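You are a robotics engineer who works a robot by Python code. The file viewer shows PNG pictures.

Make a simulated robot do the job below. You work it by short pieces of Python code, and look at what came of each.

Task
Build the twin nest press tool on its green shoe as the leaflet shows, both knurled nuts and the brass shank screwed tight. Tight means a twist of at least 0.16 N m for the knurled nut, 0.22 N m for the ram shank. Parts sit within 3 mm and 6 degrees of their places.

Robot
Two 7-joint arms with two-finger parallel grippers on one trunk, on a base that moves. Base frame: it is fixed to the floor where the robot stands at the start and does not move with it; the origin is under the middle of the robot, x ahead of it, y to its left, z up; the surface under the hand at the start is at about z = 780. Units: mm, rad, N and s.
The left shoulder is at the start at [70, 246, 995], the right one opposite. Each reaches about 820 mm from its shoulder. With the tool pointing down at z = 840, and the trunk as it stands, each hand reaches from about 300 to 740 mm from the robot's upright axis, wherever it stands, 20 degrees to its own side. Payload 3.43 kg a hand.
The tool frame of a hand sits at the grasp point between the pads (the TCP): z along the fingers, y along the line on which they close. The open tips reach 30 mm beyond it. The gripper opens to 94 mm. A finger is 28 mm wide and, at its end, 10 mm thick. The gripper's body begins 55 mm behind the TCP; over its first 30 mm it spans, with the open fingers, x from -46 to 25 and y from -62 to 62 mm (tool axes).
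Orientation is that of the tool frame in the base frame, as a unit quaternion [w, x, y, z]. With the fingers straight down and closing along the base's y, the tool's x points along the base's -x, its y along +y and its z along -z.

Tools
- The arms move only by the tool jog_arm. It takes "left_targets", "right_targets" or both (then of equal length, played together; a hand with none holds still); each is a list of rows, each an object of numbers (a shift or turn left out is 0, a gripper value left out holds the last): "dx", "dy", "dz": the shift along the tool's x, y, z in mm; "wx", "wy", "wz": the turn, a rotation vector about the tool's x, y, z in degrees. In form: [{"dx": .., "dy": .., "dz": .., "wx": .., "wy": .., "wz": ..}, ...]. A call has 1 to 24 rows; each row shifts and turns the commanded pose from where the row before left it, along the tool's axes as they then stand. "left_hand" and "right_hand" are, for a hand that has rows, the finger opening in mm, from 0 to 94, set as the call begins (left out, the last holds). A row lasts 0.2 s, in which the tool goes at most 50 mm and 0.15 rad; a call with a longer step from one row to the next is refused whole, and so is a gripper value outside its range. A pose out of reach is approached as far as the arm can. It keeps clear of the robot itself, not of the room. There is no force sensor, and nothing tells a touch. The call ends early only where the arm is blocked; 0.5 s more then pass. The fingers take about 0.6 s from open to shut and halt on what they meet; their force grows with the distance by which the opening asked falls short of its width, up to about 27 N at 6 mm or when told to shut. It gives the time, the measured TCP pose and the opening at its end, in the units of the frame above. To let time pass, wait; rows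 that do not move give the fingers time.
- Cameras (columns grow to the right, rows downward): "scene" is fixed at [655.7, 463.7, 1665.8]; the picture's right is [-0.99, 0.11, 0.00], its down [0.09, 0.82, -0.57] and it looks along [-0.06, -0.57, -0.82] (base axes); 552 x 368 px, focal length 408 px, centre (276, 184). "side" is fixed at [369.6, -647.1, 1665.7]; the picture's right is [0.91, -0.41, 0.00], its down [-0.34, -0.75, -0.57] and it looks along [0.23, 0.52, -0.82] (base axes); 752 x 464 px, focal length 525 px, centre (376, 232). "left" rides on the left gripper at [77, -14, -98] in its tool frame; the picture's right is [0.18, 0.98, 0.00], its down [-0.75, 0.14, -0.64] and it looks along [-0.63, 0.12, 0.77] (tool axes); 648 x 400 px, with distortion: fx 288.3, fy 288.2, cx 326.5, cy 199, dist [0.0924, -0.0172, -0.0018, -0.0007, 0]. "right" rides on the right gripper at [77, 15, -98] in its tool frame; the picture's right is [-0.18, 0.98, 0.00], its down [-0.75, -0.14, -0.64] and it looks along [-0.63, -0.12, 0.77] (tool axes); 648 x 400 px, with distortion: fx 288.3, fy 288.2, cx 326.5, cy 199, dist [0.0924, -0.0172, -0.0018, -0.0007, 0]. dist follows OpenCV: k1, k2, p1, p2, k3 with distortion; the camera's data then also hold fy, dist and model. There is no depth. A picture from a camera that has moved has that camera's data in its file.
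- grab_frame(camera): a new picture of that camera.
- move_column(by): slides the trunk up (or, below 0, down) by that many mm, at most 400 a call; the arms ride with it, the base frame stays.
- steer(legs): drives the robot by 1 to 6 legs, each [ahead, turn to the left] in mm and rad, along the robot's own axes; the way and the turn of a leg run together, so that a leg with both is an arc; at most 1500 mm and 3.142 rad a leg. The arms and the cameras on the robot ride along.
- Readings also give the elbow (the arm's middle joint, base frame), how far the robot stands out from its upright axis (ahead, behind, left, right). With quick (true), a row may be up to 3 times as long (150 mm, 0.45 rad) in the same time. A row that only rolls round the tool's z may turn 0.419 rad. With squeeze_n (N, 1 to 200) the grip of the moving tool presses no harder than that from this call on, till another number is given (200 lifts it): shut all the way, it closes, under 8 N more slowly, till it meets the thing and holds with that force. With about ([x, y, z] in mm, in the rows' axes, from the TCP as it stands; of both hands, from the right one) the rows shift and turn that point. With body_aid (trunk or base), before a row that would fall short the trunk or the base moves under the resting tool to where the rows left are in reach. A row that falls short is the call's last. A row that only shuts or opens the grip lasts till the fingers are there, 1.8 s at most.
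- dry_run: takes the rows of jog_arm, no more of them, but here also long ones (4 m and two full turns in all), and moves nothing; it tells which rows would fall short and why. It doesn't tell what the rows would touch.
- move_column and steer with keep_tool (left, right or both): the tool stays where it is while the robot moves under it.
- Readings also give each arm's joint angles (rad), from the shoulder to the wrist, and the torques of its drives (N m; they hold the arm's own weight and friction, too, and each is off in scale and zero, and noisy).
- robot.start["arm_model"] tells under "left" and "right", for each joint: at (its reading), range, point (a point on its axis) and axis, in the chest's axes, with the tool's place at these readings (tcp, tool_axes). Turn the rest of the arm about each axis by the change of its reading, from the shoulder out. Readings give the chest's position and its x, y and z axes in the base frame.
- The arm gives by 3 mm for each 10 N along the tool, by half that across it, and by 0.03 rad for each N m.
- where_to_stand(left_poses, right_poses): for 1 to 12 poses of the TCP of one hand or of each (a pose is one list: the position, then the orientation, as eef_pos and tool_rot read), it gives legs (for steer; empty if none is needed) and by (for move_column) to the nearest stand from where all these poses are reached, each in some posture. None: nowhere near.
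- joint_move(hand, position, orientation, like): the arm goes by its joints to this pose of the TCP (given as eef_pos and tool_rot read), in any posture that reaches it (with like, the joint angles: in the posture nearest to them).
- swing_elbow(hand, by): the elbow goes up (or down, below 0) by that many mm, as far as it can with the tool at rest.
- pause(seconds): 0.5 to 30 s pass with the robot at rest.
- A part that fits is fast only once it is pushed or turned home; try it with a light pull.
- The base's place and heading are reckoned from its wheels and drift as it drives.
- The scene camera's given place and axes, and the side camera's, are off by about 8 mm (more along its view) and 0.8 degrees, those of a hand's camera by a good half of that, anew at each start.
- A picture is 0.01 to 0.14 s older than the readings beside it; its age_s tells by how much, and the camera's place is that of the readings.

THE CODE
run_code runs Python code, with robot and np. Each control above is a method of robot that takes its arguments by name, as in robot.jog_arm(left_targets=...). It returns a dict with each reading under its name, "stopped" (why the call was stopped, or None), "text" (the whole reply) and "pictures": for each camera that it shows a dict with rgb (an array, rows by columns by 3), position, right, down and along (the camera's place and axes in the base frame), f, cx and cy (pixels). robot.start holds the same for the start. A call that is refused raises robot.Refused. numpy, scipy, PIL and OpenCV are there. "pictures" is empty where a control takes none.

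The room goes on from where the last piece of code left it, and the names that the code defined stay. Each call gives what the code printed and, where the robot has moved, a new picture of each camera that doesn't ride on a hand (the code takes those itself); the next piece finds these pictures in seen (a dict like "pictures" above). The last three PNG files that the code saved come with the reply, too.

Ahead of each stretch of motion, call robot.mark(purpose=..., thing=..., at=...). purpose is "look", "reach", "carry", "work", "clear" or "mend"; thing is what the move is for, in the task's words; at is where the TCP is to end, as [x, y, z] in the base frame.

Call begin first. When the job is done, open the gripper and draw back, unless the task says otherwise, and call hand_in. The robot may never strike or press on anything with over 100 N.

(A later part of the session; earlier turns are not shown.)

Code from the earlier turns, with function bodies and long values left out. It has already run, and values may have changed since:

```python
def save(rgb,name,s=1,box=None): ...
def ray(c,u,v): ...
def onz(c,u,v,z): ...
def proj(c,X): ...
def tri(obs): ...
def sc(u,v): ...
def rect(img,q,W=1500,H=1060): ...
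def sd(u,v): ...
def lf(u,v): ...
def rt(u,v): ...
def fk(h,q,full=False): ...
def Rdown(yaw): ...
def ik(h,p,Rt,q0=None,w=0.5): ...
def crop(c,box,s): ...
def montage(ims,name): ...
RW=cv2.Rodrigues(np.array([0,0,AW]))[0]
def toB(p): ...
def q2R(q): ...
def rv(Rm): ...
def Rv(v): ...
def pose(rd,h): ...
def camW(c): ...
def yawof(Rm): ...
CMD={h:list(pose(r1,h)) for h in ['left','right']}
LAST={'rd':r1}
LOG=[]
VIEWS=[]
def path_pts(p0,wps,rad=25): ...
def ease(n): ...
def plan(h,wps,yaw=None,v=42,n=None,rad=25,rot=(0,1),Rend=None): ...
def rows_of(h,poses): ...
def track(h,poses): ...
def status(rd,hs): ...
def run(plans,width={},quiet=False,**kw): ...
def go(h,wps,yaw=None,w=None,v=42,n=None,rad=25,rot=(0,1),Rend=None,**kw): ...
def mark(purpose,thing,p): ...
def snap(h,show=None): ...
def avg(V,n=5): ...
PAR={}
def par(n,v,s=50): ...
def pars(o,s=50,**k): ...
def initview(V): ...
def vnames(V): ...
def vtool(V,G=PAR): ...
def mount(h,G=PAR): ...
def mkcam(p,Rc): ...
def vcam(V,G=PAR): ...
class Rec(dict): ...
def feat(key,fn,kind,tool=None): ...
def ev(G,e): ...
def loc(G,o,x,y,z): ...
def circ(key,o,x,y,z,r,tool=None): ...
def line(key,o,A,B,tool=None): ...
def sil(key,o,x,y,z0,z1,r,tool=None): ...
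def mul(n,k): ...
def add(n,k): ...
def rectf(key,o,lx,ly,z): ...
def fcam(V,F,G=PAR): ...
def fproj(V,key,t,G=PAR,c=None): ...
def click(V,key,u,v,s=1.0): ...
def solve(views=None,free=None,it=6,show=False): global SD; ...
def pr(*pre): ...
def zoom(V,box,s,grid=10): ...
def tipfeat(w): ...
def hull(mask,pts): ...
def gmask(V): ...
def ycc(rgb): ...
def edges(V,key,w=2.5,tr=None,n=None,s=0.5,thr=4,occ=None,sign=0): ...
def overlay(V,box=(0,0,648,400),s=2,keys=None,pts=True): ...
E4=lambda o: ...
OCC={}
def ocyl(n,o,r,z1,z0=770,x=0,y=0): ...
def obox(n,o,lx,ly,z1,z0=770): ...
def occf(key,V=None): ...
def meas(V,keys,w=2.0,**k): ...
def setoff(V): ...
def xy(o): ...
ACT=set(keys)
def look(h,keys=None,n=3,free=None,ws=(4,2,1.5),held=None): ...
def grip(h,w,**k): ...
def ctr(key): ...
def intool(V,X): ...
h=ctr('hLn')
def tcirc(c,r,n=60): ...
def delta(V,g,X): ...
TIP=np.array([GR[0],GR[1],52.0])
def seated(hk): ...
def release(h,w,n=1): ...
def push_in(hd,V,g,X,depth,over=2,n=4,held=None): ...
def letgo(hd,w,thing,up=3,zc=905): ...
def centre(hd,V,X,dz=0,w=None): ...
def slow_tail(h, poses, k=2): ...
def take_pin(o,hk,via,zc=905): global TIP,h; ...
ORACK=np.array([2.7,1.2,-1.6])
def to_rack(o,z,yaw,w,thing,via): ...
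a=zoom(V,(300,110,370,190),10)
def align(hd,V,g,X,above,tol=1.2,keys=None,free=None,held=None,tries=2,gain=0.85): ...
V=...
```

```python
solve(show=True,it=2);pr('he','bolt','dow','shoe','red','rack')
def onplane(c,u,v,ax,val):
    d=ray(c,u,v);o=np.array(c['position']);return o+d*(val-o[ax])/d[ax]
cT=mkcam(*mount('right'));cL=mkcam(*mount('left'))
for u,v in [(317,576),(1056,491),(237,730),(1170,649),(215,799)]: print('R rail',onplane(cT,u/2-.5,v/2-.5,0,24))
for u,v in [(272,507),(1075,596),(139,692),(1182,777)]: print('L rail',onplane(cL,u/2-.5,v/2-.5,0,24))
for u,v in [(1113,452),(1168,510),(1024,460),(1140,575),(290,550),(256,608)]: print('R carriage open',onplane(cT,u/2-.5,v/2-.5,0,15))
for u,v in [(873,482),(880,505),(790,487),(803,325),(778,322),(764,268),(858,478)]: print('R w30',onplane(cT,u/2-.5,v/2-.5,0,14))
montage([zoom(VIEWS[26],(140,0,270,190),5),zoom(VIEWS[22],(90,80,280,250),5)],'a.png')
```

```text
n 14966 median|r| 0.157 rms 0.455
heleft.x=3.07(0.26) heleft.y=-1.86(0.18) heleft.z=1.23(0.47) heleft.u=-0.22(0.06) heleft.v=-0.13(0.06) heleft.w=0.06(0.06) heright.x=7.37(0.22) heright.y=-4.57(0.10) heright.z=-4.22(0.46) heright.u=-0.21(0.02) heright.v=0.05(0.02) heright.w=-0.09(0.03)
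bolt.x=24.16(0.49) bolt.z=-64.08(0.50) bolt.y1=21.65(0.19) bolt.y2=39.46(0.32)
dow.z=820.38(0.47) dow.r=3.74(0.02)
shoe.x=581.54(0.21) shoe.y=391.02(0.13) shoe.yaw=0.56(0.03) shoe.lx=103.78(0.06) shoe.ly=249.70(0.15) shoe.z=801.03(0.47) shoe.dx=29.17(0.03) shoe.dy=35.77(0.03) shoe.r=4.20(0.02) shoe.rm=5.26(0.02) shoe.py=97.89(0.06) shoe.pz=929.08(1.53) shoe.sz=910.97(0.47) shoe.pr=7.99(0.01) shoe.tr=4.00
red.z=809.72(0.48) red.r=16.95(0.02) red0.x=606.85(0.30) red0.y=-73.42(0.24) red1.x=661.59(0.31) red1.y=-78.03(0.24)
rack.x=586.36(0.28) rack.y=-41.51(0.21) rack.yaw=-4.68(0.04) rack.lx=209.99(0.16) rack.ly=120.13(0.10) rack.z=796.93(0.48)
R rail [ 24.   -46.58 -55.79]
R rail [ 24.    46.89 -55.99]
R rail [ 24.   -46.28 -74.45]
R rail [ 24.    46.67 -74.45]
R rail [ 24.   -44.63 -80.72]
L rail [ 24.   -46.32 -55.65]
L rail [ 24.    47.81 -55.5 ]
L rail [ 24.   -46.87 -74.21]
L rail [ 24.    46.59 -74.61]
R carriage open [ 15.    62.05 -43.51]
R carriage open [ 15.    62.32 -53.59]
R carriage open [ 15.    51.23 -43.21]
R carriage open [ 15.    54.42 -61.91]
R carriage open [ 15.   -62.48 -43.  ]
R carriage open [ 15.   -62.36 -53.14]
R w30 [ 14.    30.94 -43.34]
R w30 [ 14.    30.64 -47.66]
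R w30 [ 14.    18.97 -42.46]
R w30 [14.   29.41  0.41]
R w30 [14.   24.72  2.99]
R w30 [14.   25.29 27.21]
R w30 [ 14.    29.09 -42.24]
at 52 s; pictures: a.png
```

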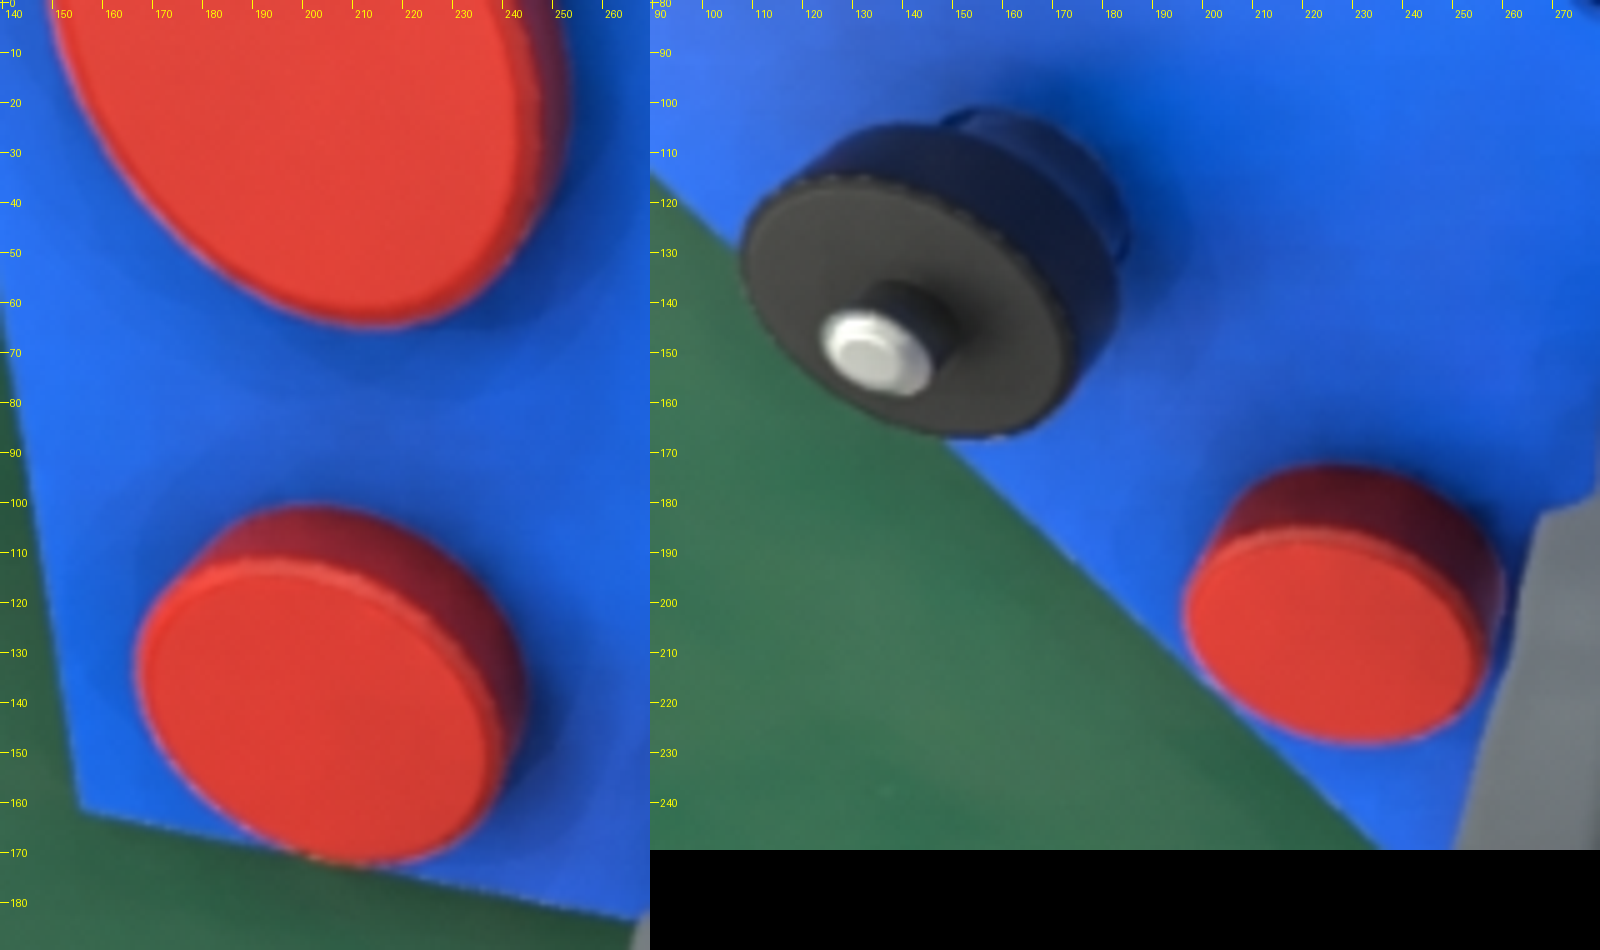

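```python
letgo('right',24,'dowel pin',up=3);seated('hRf');ORACK=np.array([2.0,1.5,-0.8])
to_rack('red0',831.5,0.3,52,'red anvil',[[650,290,910]])
V=look('right');print('red in tool',intool(V,np.r_[xy('red0'),PAR['red.z']]))
overlay(V).save('a.png')
```

```text
t=56.9 right cmd [604.85 -74.92 832.3 ] yaw 0.3 err [ 2.93  0.58 -0.7 ] rot [0.22 0.07 0.19] w 51.6 q7 0.915 tq [12.2, -8.34, 7.85, -2.53, -0.04, 0.12, -0.01] stop None
n 234 median|r| 0.145 rms 0.383
view 31 tool [607.89 -74.84 832.09] off [ 3.04  0.08 -0.21] rot err [0.19 0.06 0.02] a [-0.12  0.5  -0.49] b [ 0.64 -0.91  0.84]
red in tool [ 1.01  1.35 22.38]
at 57 s; pictures: scene, side, a.png
```

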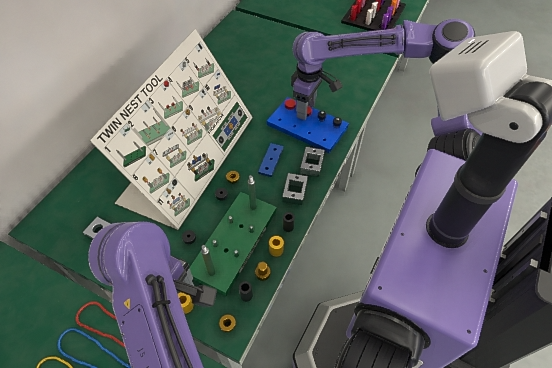

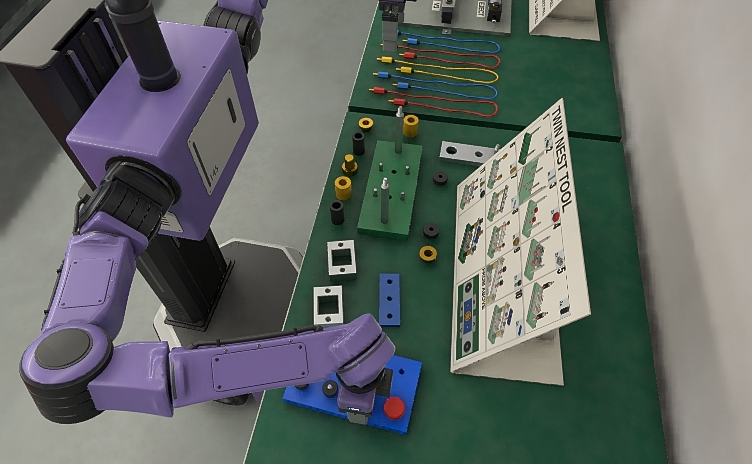

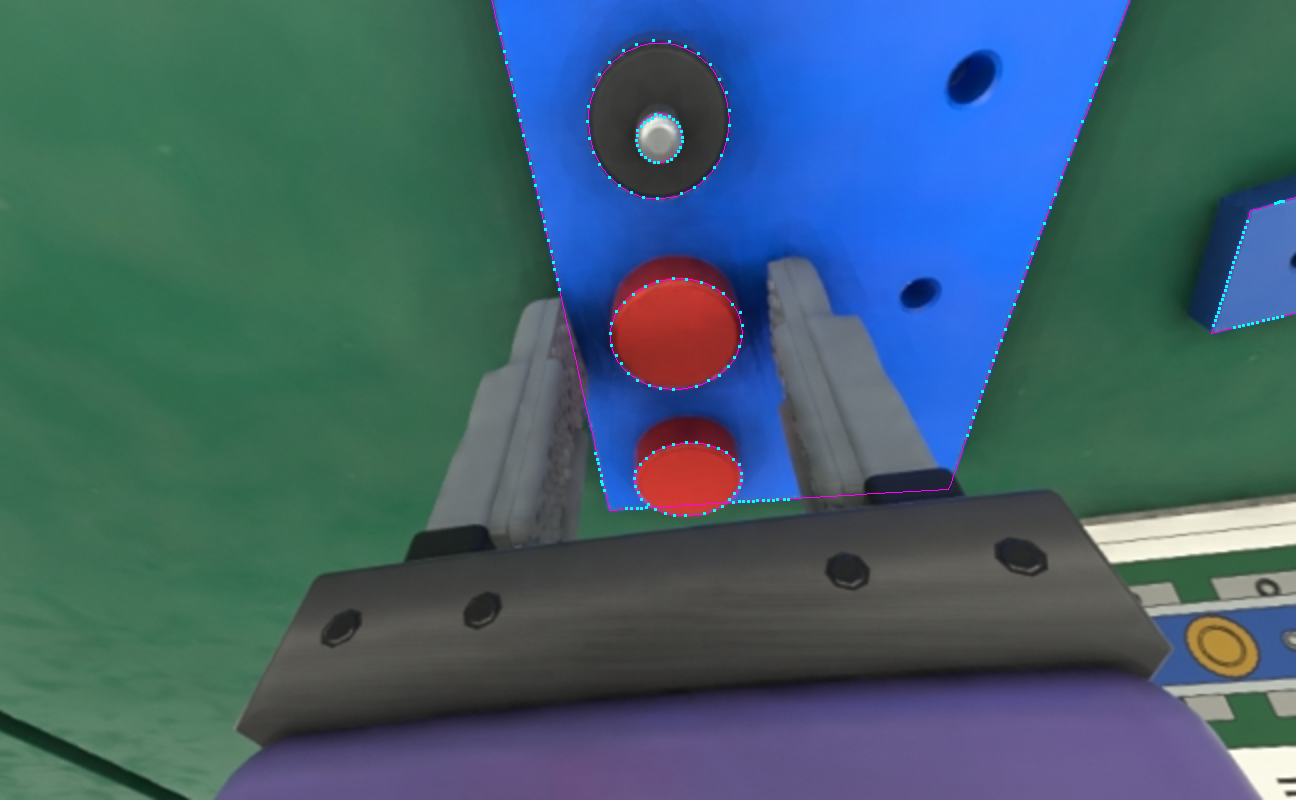

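```python
NH=[0]
def drop(o):
    for k in [k for k in ACT if k.split('.')[0] in(o,o+'t')]: ACT.discard(k)
    for k in [k for k in OCC if k.split('.')[0]==o]: del OCC[k]
def hold_round(hd,o,circs,**kw):
    grip(hd,0,quiet=True,**kw);drop(o);NH[0]+=1;n='H%d'%NH[0];pars(n,2,x=PAR[o+'.x'],y=PAR[o+'.y']);ks=[]
    for i,(z,r_) in enumerate(circs): circ(f'{n}.c{i}',n,0,0,z,r_);ks.append(f'{n}.c{i}')
    V=look(hd,list(ACT)+ks,n=3,free=[n+'.'],ws=(3,1.5));g=intool(V,np.r_[xy(n),ev(PAR,circs[0][0])])
    print('grip',g,'shifted',xy(n)-xy(o),'w',V['rd'][hd+'_width']);return V,g
def heldmask(hd,cyls):
    c=mkcam(*mount(hd));m=np.zeros((400,648),np.uint8)
    for g,r_,z0,z1 in cyls: hull(m,proj(c,np.r_[tcirc([g[0],g[1],z0],r_+1.5),tcirc([g[0],g[1],z1],r_+1.5)]))
    return m
def carry(hd,g,X,via,zc,off,thing,yaw=None,rad=25,held=None,rot=(0.2,0.8)):
    Rm=CMD[hd][1] if yaw is None else Rdown(yaw);tg=np.array(X)-Rm@g;c=CMD[hd][0];mark('carry',thing,tg)
    run({hd:slow_tail(hd,plan(hd,[np.r_[c[:2],zc]]+via+[np.r_[tg[:2]-off[:2],zc],tg-off],rad=rad,yaw=yaw,rot=rot))})
    V=look(hd,held=held);print('to place',delta(V,g,X));return V
centre('right',V,xy('red0'),dz=-1.5,w=44)
V,g=hold_round('right','red0',[('red.z','red.r')]);a=overlay(V,(280,110,400,220),6)
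G=np.array([g[0],g[1],g[2]+PAR['red.z']-PAR['rack.z']]);HM=heldmask('right',[(g,17,g[2]-1,G[2])])
h=ctr('hLm');V=carry('right',G,h+[0,0,19],[[650,290,915]],915,np.array([1.6,0.5,0]),'red anvil',held=HM)
overlay(V).save('a.png');montage([a,zoom(V,(280,110,400,220),6)],'b.png')
```

```text
n 223 median|r| 0.136 rms 0.352
view 32 tool [605.28 -73.22 830.64] off [ 1.47  0.28 -0.16] rot err [0.16 0.09 0.06] a [-0.87 -0.25  1.06] b [-0.34 -0.42  0.24]
grip [-2.29 -0.05 20.92] shifted [0.69 0.21] w 32.2
t=63.7 right cmd [577.3  426.33 853.74] yaw 0.3 err [ 0.32  0.49 -1.34] rot [0.22 0.07 0.19] w 32.2 q7 1.585 tq [15.58, 4.86, 5.47, -5.95, 0.1, 0.05, 0.01] stop None
n 530 median|r| 0.196 rms 0.338
view 33 tool [577.24 427.02 853.2 ] off [-0.06  0.69 -0.54] rot err [0.17 0.12 0.06] a [ 0.38 -0.19 -0.8 ] b [ 0.71 -0.78  0.17]
to place [ 1.73 -0.29  0.55]
at 64 s; pictures: scene, side, a.png, b.png
```

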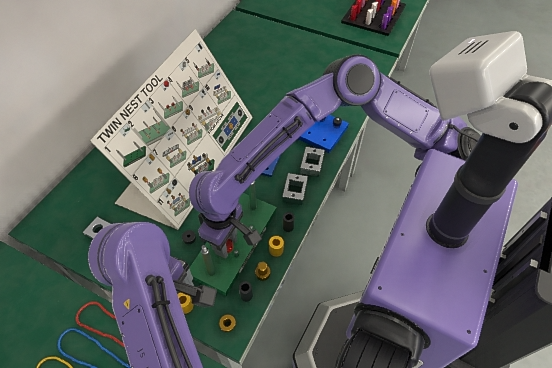

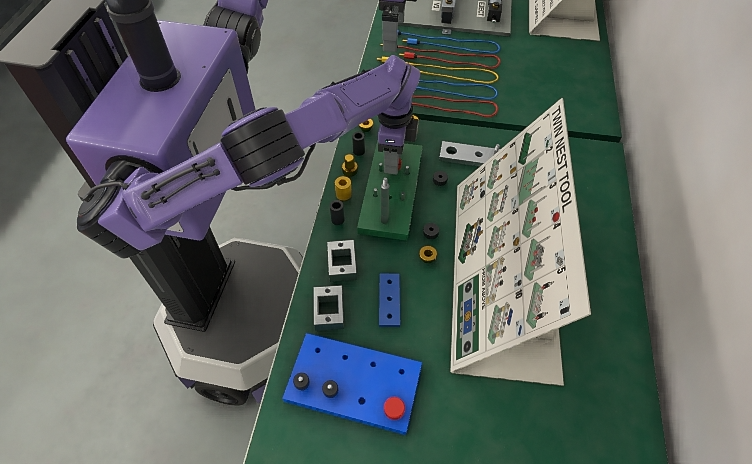

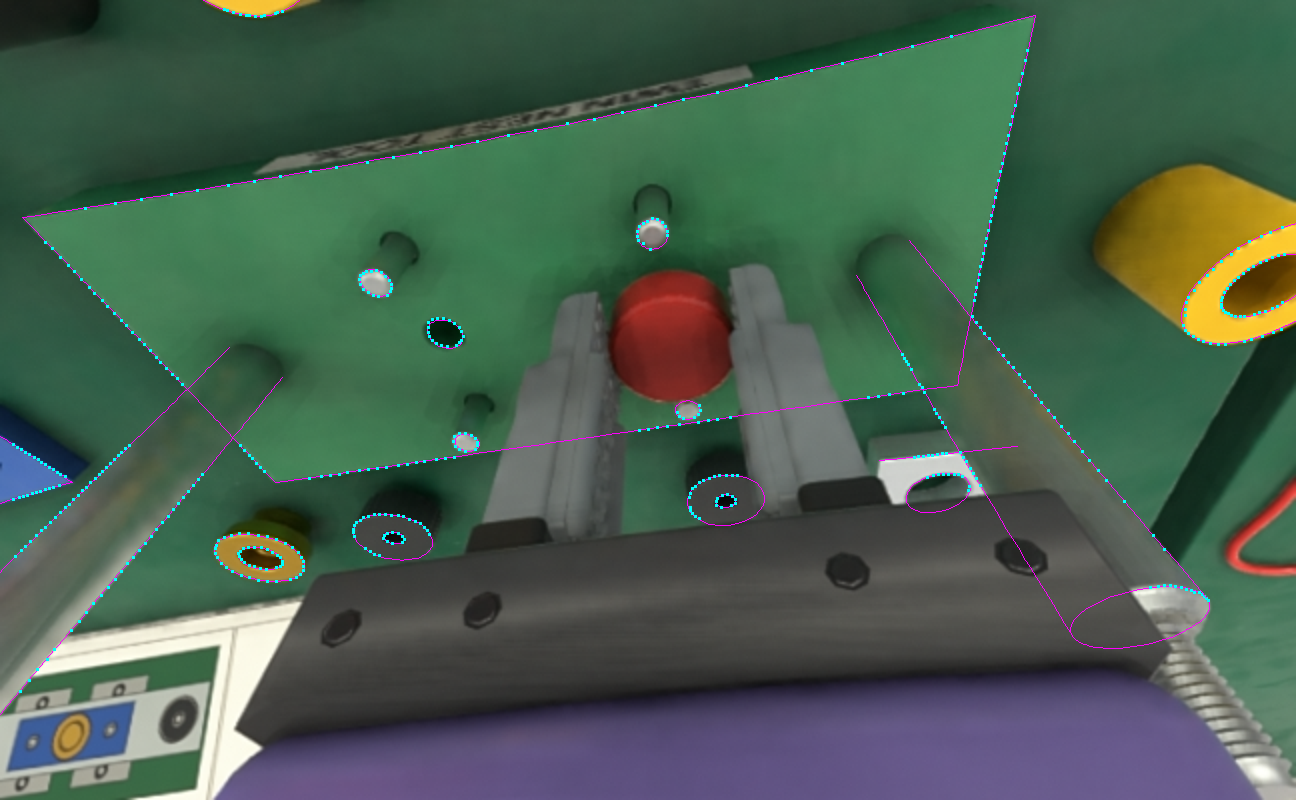

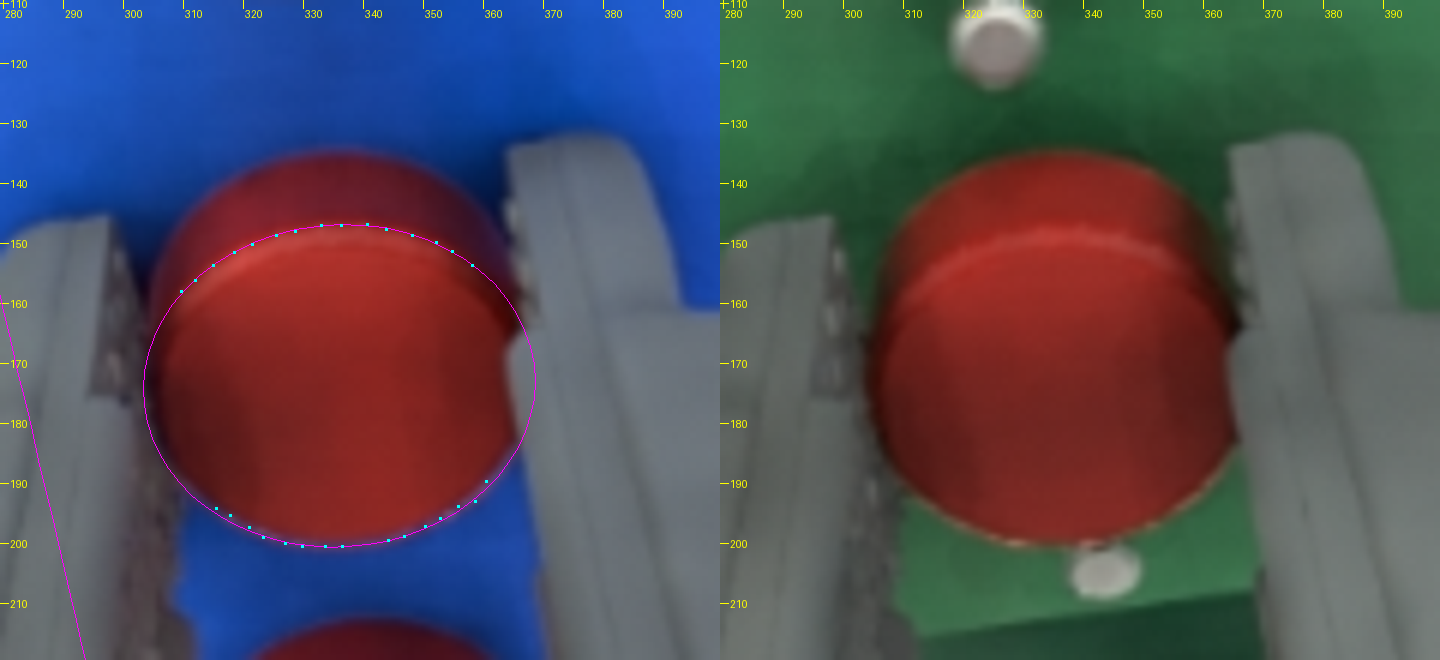

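```python
ACT.discard('hLm')
V=align('right',V,G,h,17.5,tol=1.0,held=HM)
def lower(hd,V,g,X,over=2,n=5,held=None,thing=None,first=1.5):
    d=delta(V,g,X);c=CMD[hd][0]
    if thing: mark('work',thing,c+d)
    go(hd,[c+[d[0],d[1],-first],c+d+[0,0,-over]],n=n,rad=1)
    V=look(hd,held=held);print('left to go',delta(V,g,X));return V
if np.hypot(*delta(V,G,h)[:2])<1.0: V=lower('right',V,G,h,2,held=HM,thing='red anvil')
zoom(V,(280,110,400,220),6).save('b.png')
```

```text
n 545 median|r| 0.185 rms 0.338
view 34 tool [578.88 426.66 853.19] off [0.11 0.57 0.4 ] rot err [0.18 0.15 0.04] a [-0.05  0.86  0.21] b [ 0.7  -0.06 -1.04]
to place [  0.11   0.06 -18.44]
t=65.8 right cmd [578.88 426.16 832.35] yaw 0.3 err [0.23 1.68 2.15] rot [-0.11 -0.03  0.08] w 32.2 q7 1.571 tq [15.12, 4.34, 6.21, -5.4, 0.28, 0.51, -0.03] stop None
n 422 median|r| 0.17 rms 0.368
view 35 tool [579.19 427.53 834.56] off [0.31 1.38 2.21] rot err [-0.01  0.07  0.05] a [-0.08  0.3  -0.06] b [ 0.54 -0.32 -0.54]
left to go [-0.25 -0.7   0.19]
at 66 s; pictures: scene, side, b.png
```

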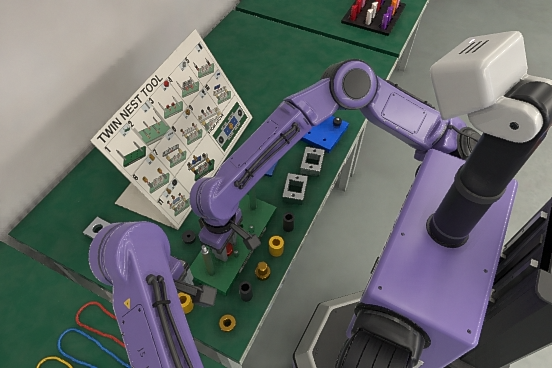

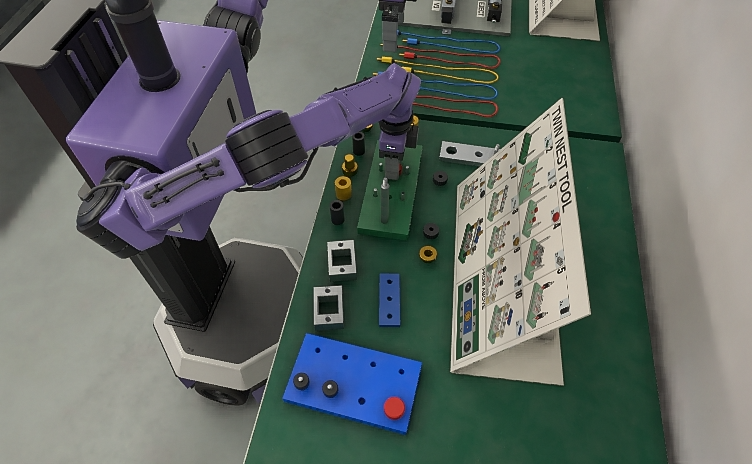

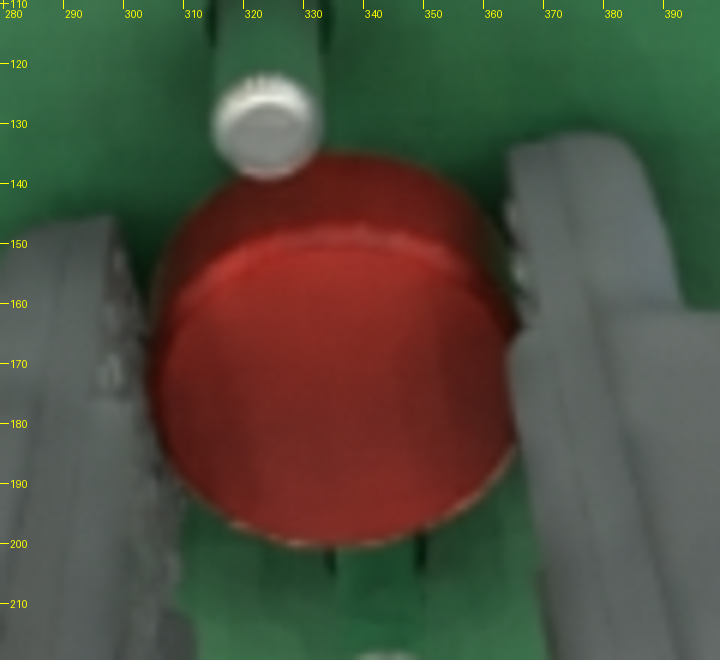

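```python
par('anv.z',PAR['red.z']+4.1,2)
def placed(o,c,z,r_,s=1.0,z0=770):
    pars(o,s,x=c[0],y=c[1]);circ(o,o,0,0,z,r_);ocyl(o,o,r_,z,z0);ACT.add(o)
def reach(hd,X,yaw,w,thing,via,off,zc=915,zp=890,rot=(0.35,0.85),rad=25):
    tg=np.array(X,float);mark('reach',thing,tg);c=CMD[hd][0]
    run({hd:slow_tail(hd,plan(hd,([np.r_[c[:2],zc]] if zc else [])+via+[np.r_[tg[:2]-off[:2],zp],tg-off],yaw=yaw,rad=rad,rot=rot),1)},{hd:w})
letgo('right',46,'red anvil',up=2);placed('anvL',h,'anv.z','red.r')
reach('right',np.r_[xy('red1'),831],0.3,48,'red anvil',[[650,290,915]],np.array([1.8,0.8,-0.3]))
V=look('right');print('red in tool',intool(V,np.r_[xy('red1'),PAR['red.z']]))
overlay(V).save('a.png')
```

```text
t=70.5 right cmd [659.79 -78.83 831.3 ] yaw 0.3 err [ 1.26  1.44 -2.5 ] rot [0.11 0.03 0.08] w 48.4 q7 0.803 tq [15.37, -6.24, 7.66, -3.04, 0.05, 0.13, 0.02] stop None
n 118 median|r| 0.087 rms 0.184
view 36 tool [660.94 -78.38 829.12] off [ 1.15  0.46 -2.18] rot err [ 0.1  -0.06  0.14] a [ 0.11  0.98 -0.32] b [-0.22 -0.89  0.44]
red in tool [-0.63  0.3  19.4 ]
at 71 s; pictures: scene, side, a.png
```

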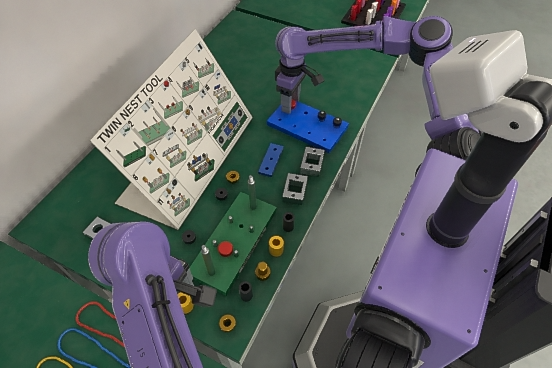

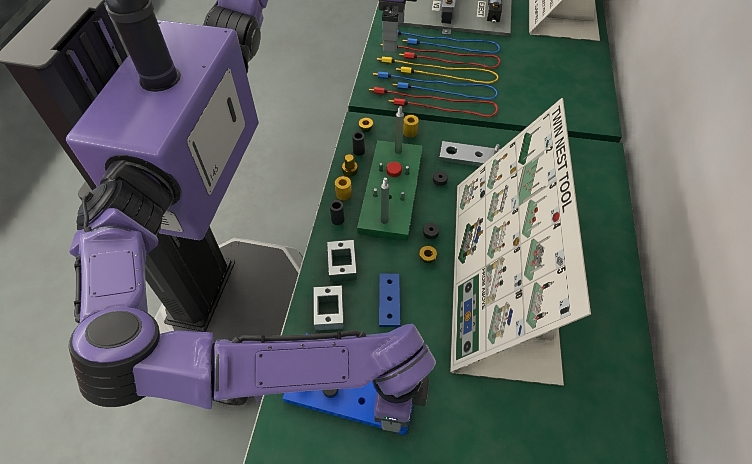

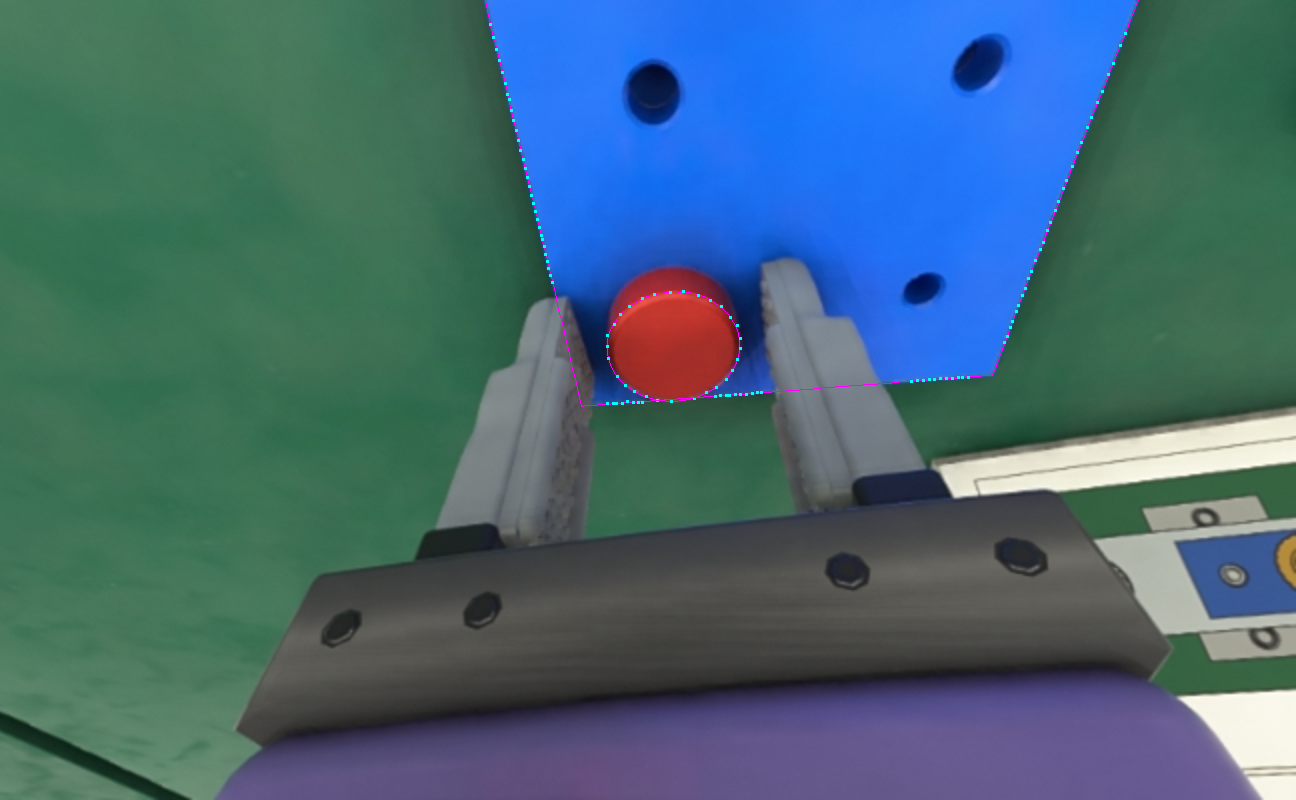

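```python
V,g=hold_round('right','red1',[('red.z','red.r')]);a=overlay(V,(280,110,400,220),5)
G=np.array([g[0],g[1],g[2]+PAR['red.z']-PAR['rack.z']]);HM=heldmask('right',[(g,17,g[2]-1,G[2])])
h=ctr('hRm');ACT.discard('hRm');V=carry('right',G,h+[0,0,19],[[645,270,915],[635,350,915]],915,np.array([0.6,0.8,0]),'red anvil',held=HM)
b=zoom(V,(280,110,400,220),5)
V=align('right',V,G,h,17.5,tol=1.0,held=HM)
if np.hypot(*delta(V,G,h)[:2])<1.0: V=lower('right',V,G,h,2,held=HM,thing='red anvil')
overlay(V).save('a.png');montage([a,b,zoom(V,(280,110,400,220),5)],'b.png')
```

```text
n 119 median|r| 0.09 rms 0.366
view 37 tool [661.35 -78.26 829.23] off [ 1.56  0.57 -2.07] rot err [ 0.13 -0.04  0.16] a [-0.08  0.9  -0.33] b [-0.3  -0.91  0.55]
grip [-0.43  0.09 19.51] shifted [ 0.2  -0.09] w 32.6
t=75.4 right cmd [580.87 354.36 852.34] yaw 0.3 err [ 1.47  2.35 -0.54] rot [0.22 0.07 0.08] w 32.3 q7 1.534 tq [14.96, 2.86, 5.81, -5.74, 0.02, 0.09, -0.01] stop None
n 539 median|r| 0.133 rms 0.422
view 38 tool [582.21 356.45 851.76] off [ 1.34  2.09 -0.58] rot err [-0.02 -0.05  0.11] a [0.13 0.27 0.04] b [-0.03 -0.56  0.32]
to place [-0.77 -1.28  0.58]
n 535 median|r| 0.118 rms 0.42
view 39 tool [581.76 356.25 851.33] off [ 1.55  2.98 -0.09] rot err [-0.02 -0.06  0.11] a [0.11 0.27 0.07] b [-0.09 -0.48  0.37]
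to place [ -0.33  -1.08 -17.99]
n 541 median|r| 0.128 rms 0.41
view 40 tool [581.49 354.88 851.12] off [1.55 2.53 0.2 ] rot err [-0.02 -0.07  0.1 ] a [ 0.56 -0.42 -0.22] b [ 0.43 -0.72  0.87]
to place [ -0.06   0.29 -17.78]
t=77.7 right cmd [579.87 352.64 831.14] yaw 0.3 err [2.25 2.6  3.26] rot [ 0.07 -0.22  0.19] w 32.3 q7 1.541 tq [13.0, 1.5, 4.75, -3.45, 0.37, -0.04, -0.01] stop None
n 464 median|r| 0.143 rms 0.487
view 41 tool [581.13 354.7  833.56] off [1.25 2.06 2.42] rot err [ 0.02 -0.19  0.09] a [1.   0.54 0.84] b [-0.23 -0.16  0.13]
left to go [ 0.23  0.44 -0.23]
at 78 s; pictures: scene, side, a.png, b.png
```

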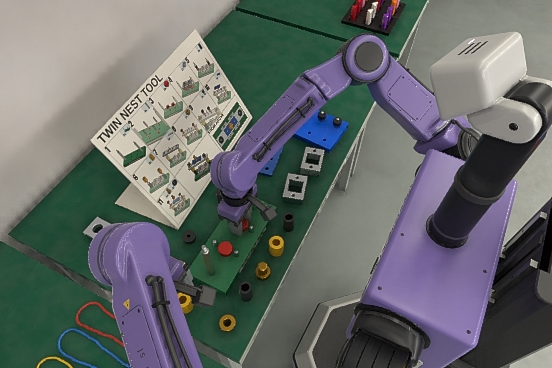

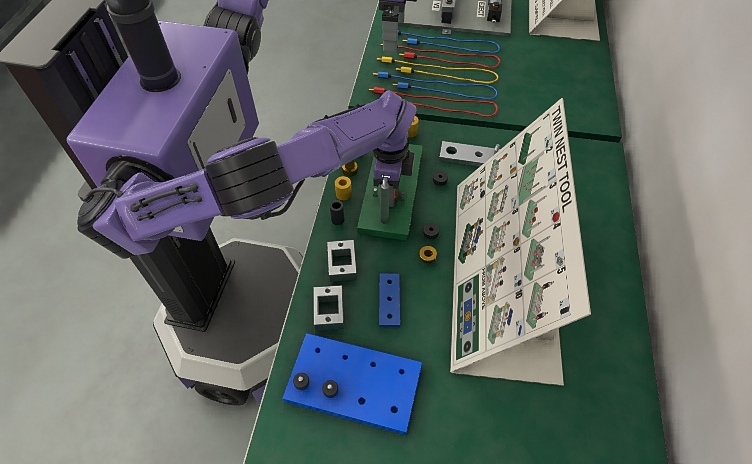

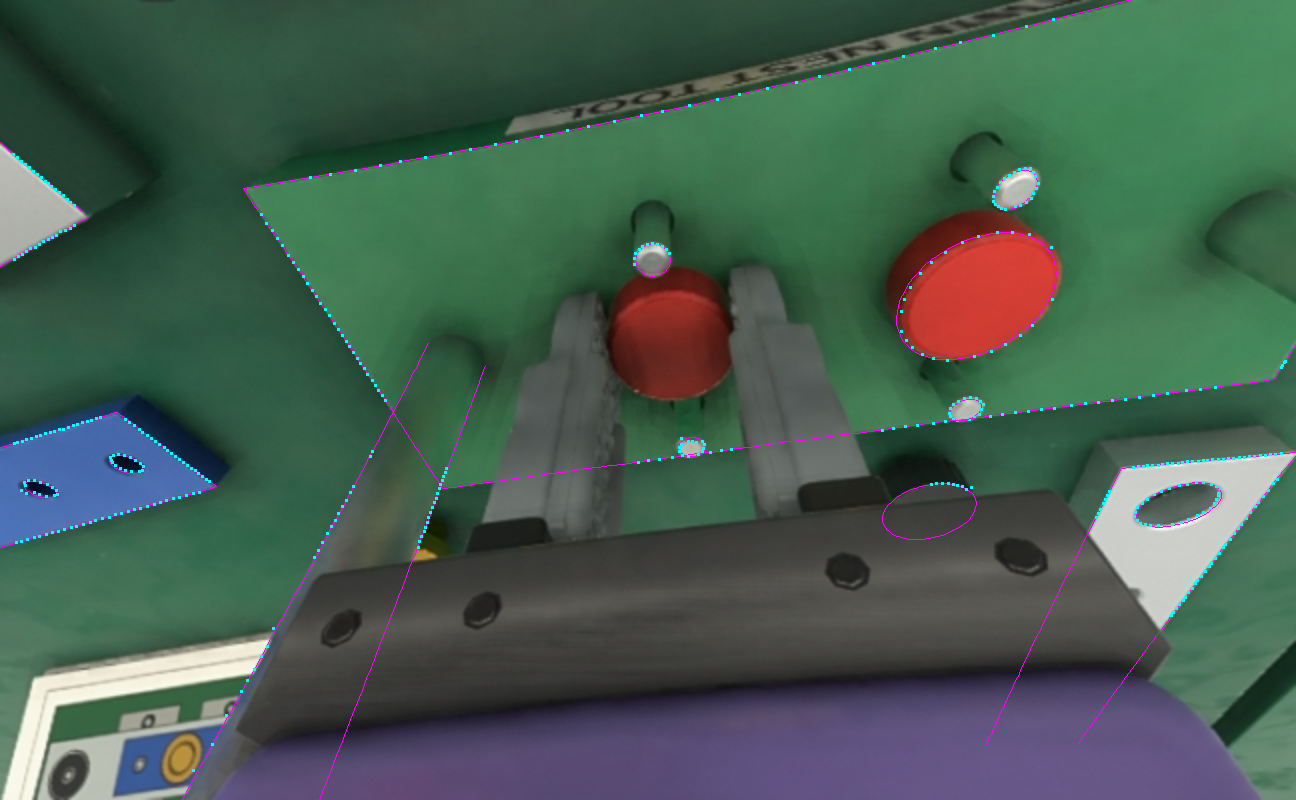

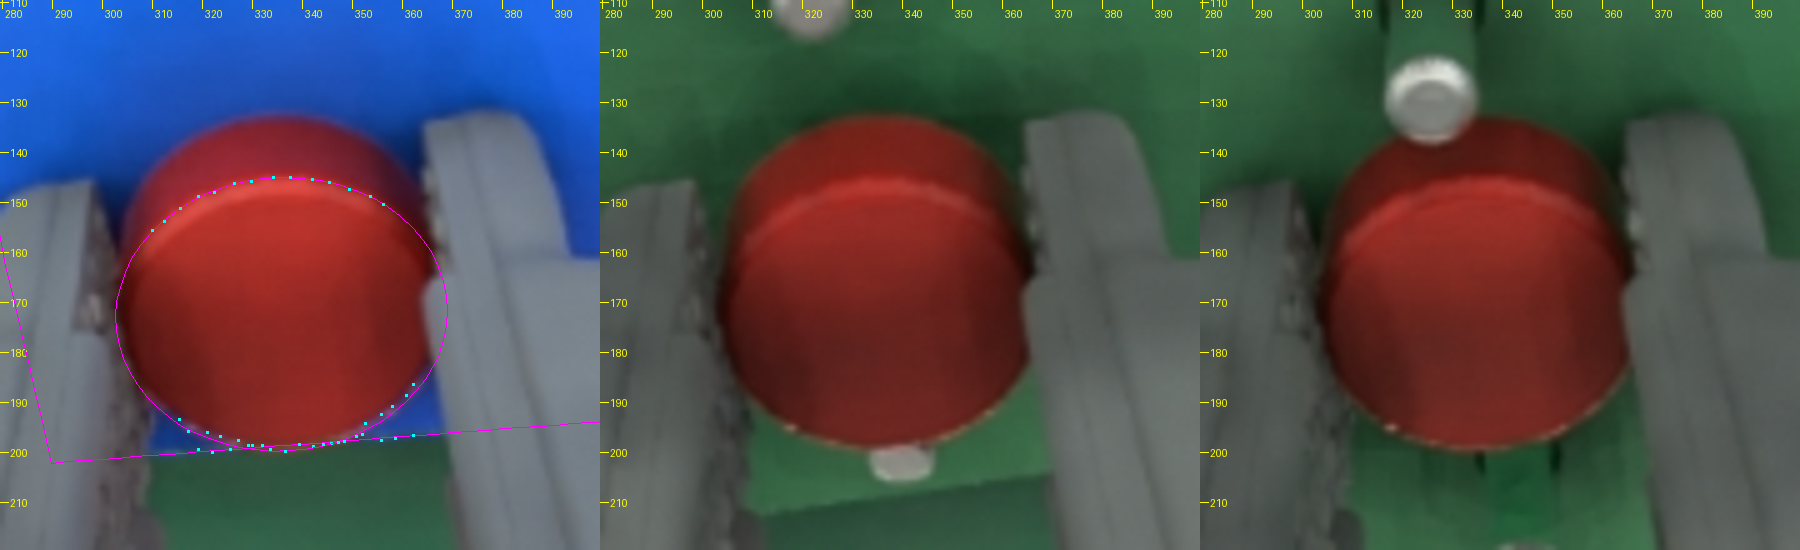

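```python
letgo('right',46,'red anvil',up=2.5);placed('anvR',h,'anv.z','red.r')
reach('right',np.r_[xy('nest1'),823.5],PAR['nest1.yaw']+90,70,'nest',[[515,345,915],[505,270,915]],np.array([2.2,1.0,-0.6]),rot=(0.22,0.92),zp=880) if False else None
# fingers stay at 46 until the rail is above the post, then widen on the way
tg=np.r_[xy('nest1'),823.5];off=np.array([2.2,1.0,-0.6]);c=CMD['right'][0];mark('reach','nest',tg)
ps=slow_tail('right',plan('right',[np.r_[c[:2],915],[515,345,915],[505,270,915],np.r_[tg[:2]-off[:2],880],tg-off],yaw=PAR['nest1.yaw']+90,rot=(0.2,0.88)),1)
k=next(i for i,p in enumerate(ps) if p[0][2]>905)+1;print(len(ps),k)
run({'right':ps[:k]},quiet=True);run({'right':ps[k:]},{'right':70})
V=look('right');print('nest in tool',intool(V,np.r_[xy('nest1'),PAR['nest.z']]),PAR['nest1.yaw']+90-yawof(vtool(V)[1]))
overlay(V).save('a.png')
```

```text
21 5
t=83.4 right cmd [513.65 188.37 824.1 ] yaw 105.4 err [1.11 0.97 0.7 ] rot [ 0.32 -0.12  0.1 ] w 70.0 q7 -0.024 tq [12.7, -2.07, 7.07, -1.46, -0.06, 0.13, 0.06] stop None
n 370 median|r| 0.226 rms 0.581
view 42 tool [515.59 189.04 824.44] off [1.94 0.67 0.34] rot err [ 0.32 -0.1   0.1 ] a [-0.83  0.3   0.36] b [ 0.4   1.65 -0.13]
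nest in tool [-0.15 -0.28 19.25] -0.10239584502792809
at 83 s; pictures: scene, side, a.png
```

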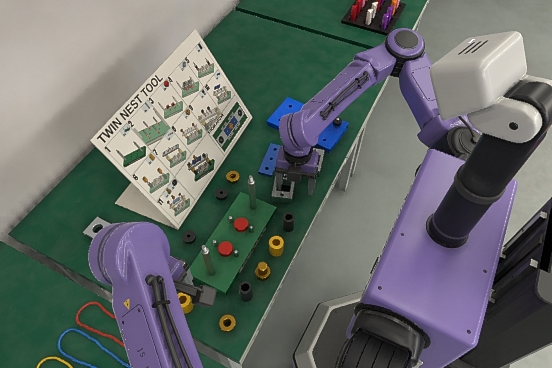

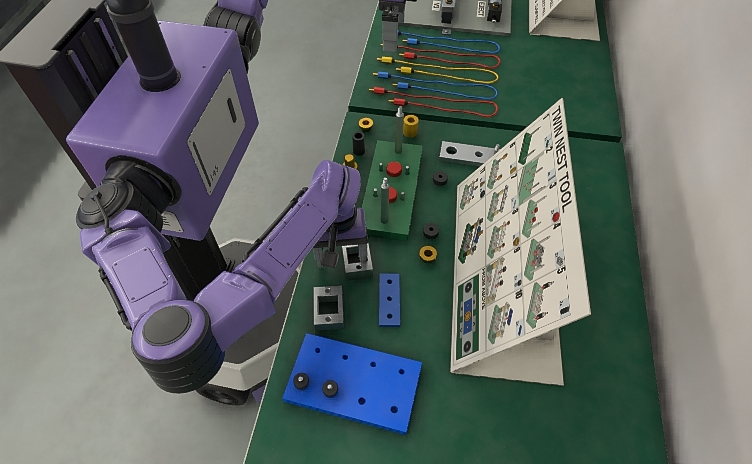

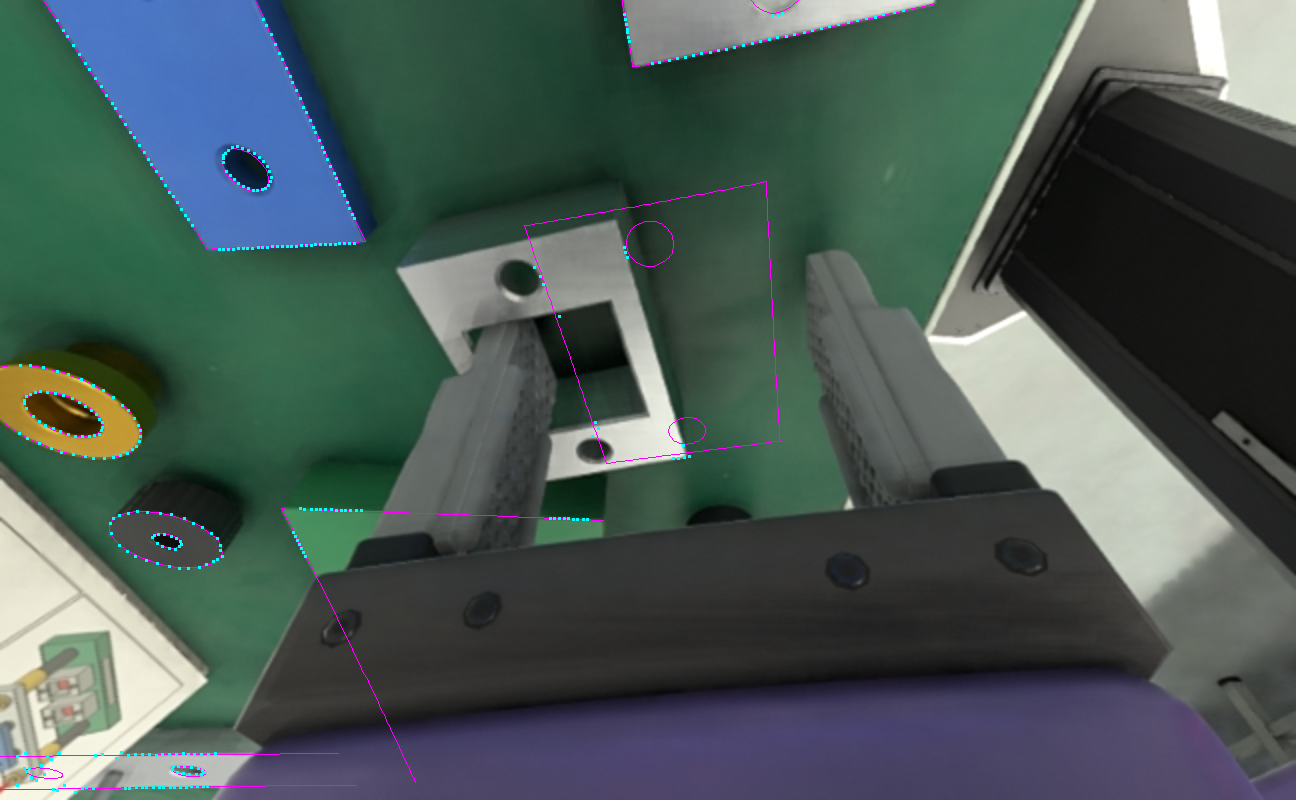

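```python
for p in ps: print(p[0],round(yawof(p[1]),1))
for h_,c,Rm,rd in LOG[-3:]: print(c,pose(rd,'right')[0],rd['t'],rd['right_joint angles'],rd['right_width'],RW@np.array(rd['right_elbow']),rd['chest position'])
print(LAST['rd']['text'])
c=vcam(V)
for u,v in[(398,268),(617,221),(686,457),(519,279),(595,451),(462,333),(610,301),(648,415)]: print(onz(c,u/2-.5,v/2-.5,PAR['nest.z']))
montage([crop(seen['side'],(290,200,410,340),6),crop(seen['scene'],(240,130,340,270),6)],'a.png');zoom(V,(180,70,380,260),5).save('b.png')
```

```text
[579.87 352.64 842.1 ] 0.3
[579.87 352.64 859.03] 0.3
[579.87 352.64 877.64] 0.3
[579.4  352.59 896.24] 0.3
[570.03 351.48 911.55] 5.8
[552.09 349.37 915.  ] 14.2
[533.67 346.75 915.  ] 22.5
[518.24 336.98 915.  ] 30.8
[511.64 319.82 915.  ] 39.2
[509.18 301.37 915.  ] 47.5
[507.05 282.9  914.42] 55.9
[506.41 264.6  911.18] 64.2
[507.43 247.03 905.15] 72.6
[509.24 230.   897.85] 80.9
[511.04 212.97 890.55] 89.2
[512.67 197.54 880.53] 97.6
[513.54 189.33 864.13] 105.4
[513.65 188.37 845.58] 105.4
[513.65 188.37 831.26] 105.4
[513.65 188.37 824.82] 105.4
[513.65 188.37 824.1 ] 105.4
[579.87 352.64 833.64] [581.82 355.16 834.9 ] 78.5 [2.189, 0.077, 1.004, 1.616, -0.534, -1.33, 1.541] 46.4 [ 438.34   76.39 1150.6 ] [291.8, 199.9, 995.5]
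[570.03 351.48 911.55] [571.28 352.36 912.7 ] 80.0 [2.306, 0.131, 1.093, 1.604, -0.374, -1.518, 1.485] 46.4 [ 416.44   60.23 1182.1 ] [291.4, 199.9, 995.7]
[513.65 188.37 824.1 ] [514.75 189.35 824.8 ] 83.4 [1.868, 0.846, 1.333, 2.19, -0.885, -1.738, -0.024] 70.0 [ 392.12 -122.89 1051.6 ] [291.6, 199.8, 996.1]
t: 83.4
left_eef_pos: [807.3, 227.1, 1021.0]
left_tool_rot: [0.002, 0.291, 0.957, 0.0]
left_width: 93.9
left_joint angles: [2.958, 1.079, 0.616, 1.943, -0.227, -2.145, 1.398]
left_joint torques: [9.25, -8.15, 6.8, -4.25, -0.03, -0.2, 0.15]
left_elbow: [678.3, 527.8, 1138.5]
right_eef_pos: [532.4, -131.8, 824.8]
right_tool_rot: [0.003, -0.583, 0.812, 0.0]
right_width: 70.0
right_joint angles: [1.868, 0.846, 1.333, 2.19, -0.885, -1.738, -0.024]
right_joint torques: [12.7, -2.07, 7.07, -1.46, -0.06, 0.13, 0.06]
right_elbow: [255.8, -321.6, 1051.6]
right joints allow a turn about the tool's z of: [4.538, -3.665]
trunk travel left (down, up): [-575.0, 265.0]
robot x, y, heading: [290.1, 203.7, -0.619]
stands out: [455.0, 272.0, 572.0, 513.0]
chest position: [291.6, 199.8, 996.1]
chest axes: [[0.8117, -0.5841, -0.0001], [0.5841, 0.8117, 0.0], [0.0001, 0.0, 1.0]]
[579.76 172.56 805.2 ]
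[531.09 156.69 805.2 ]
[507.19 228.04 805.2 ]
[553.05 172.62 805.2 ]
[534.42 227.8  805.2 ]
[567.97 188.96 805.2 ]
[531.91 176.48 805.2 ]
[519.91 212.18 805.2 ]
at 83 s; pictures: a.png, b.png
```

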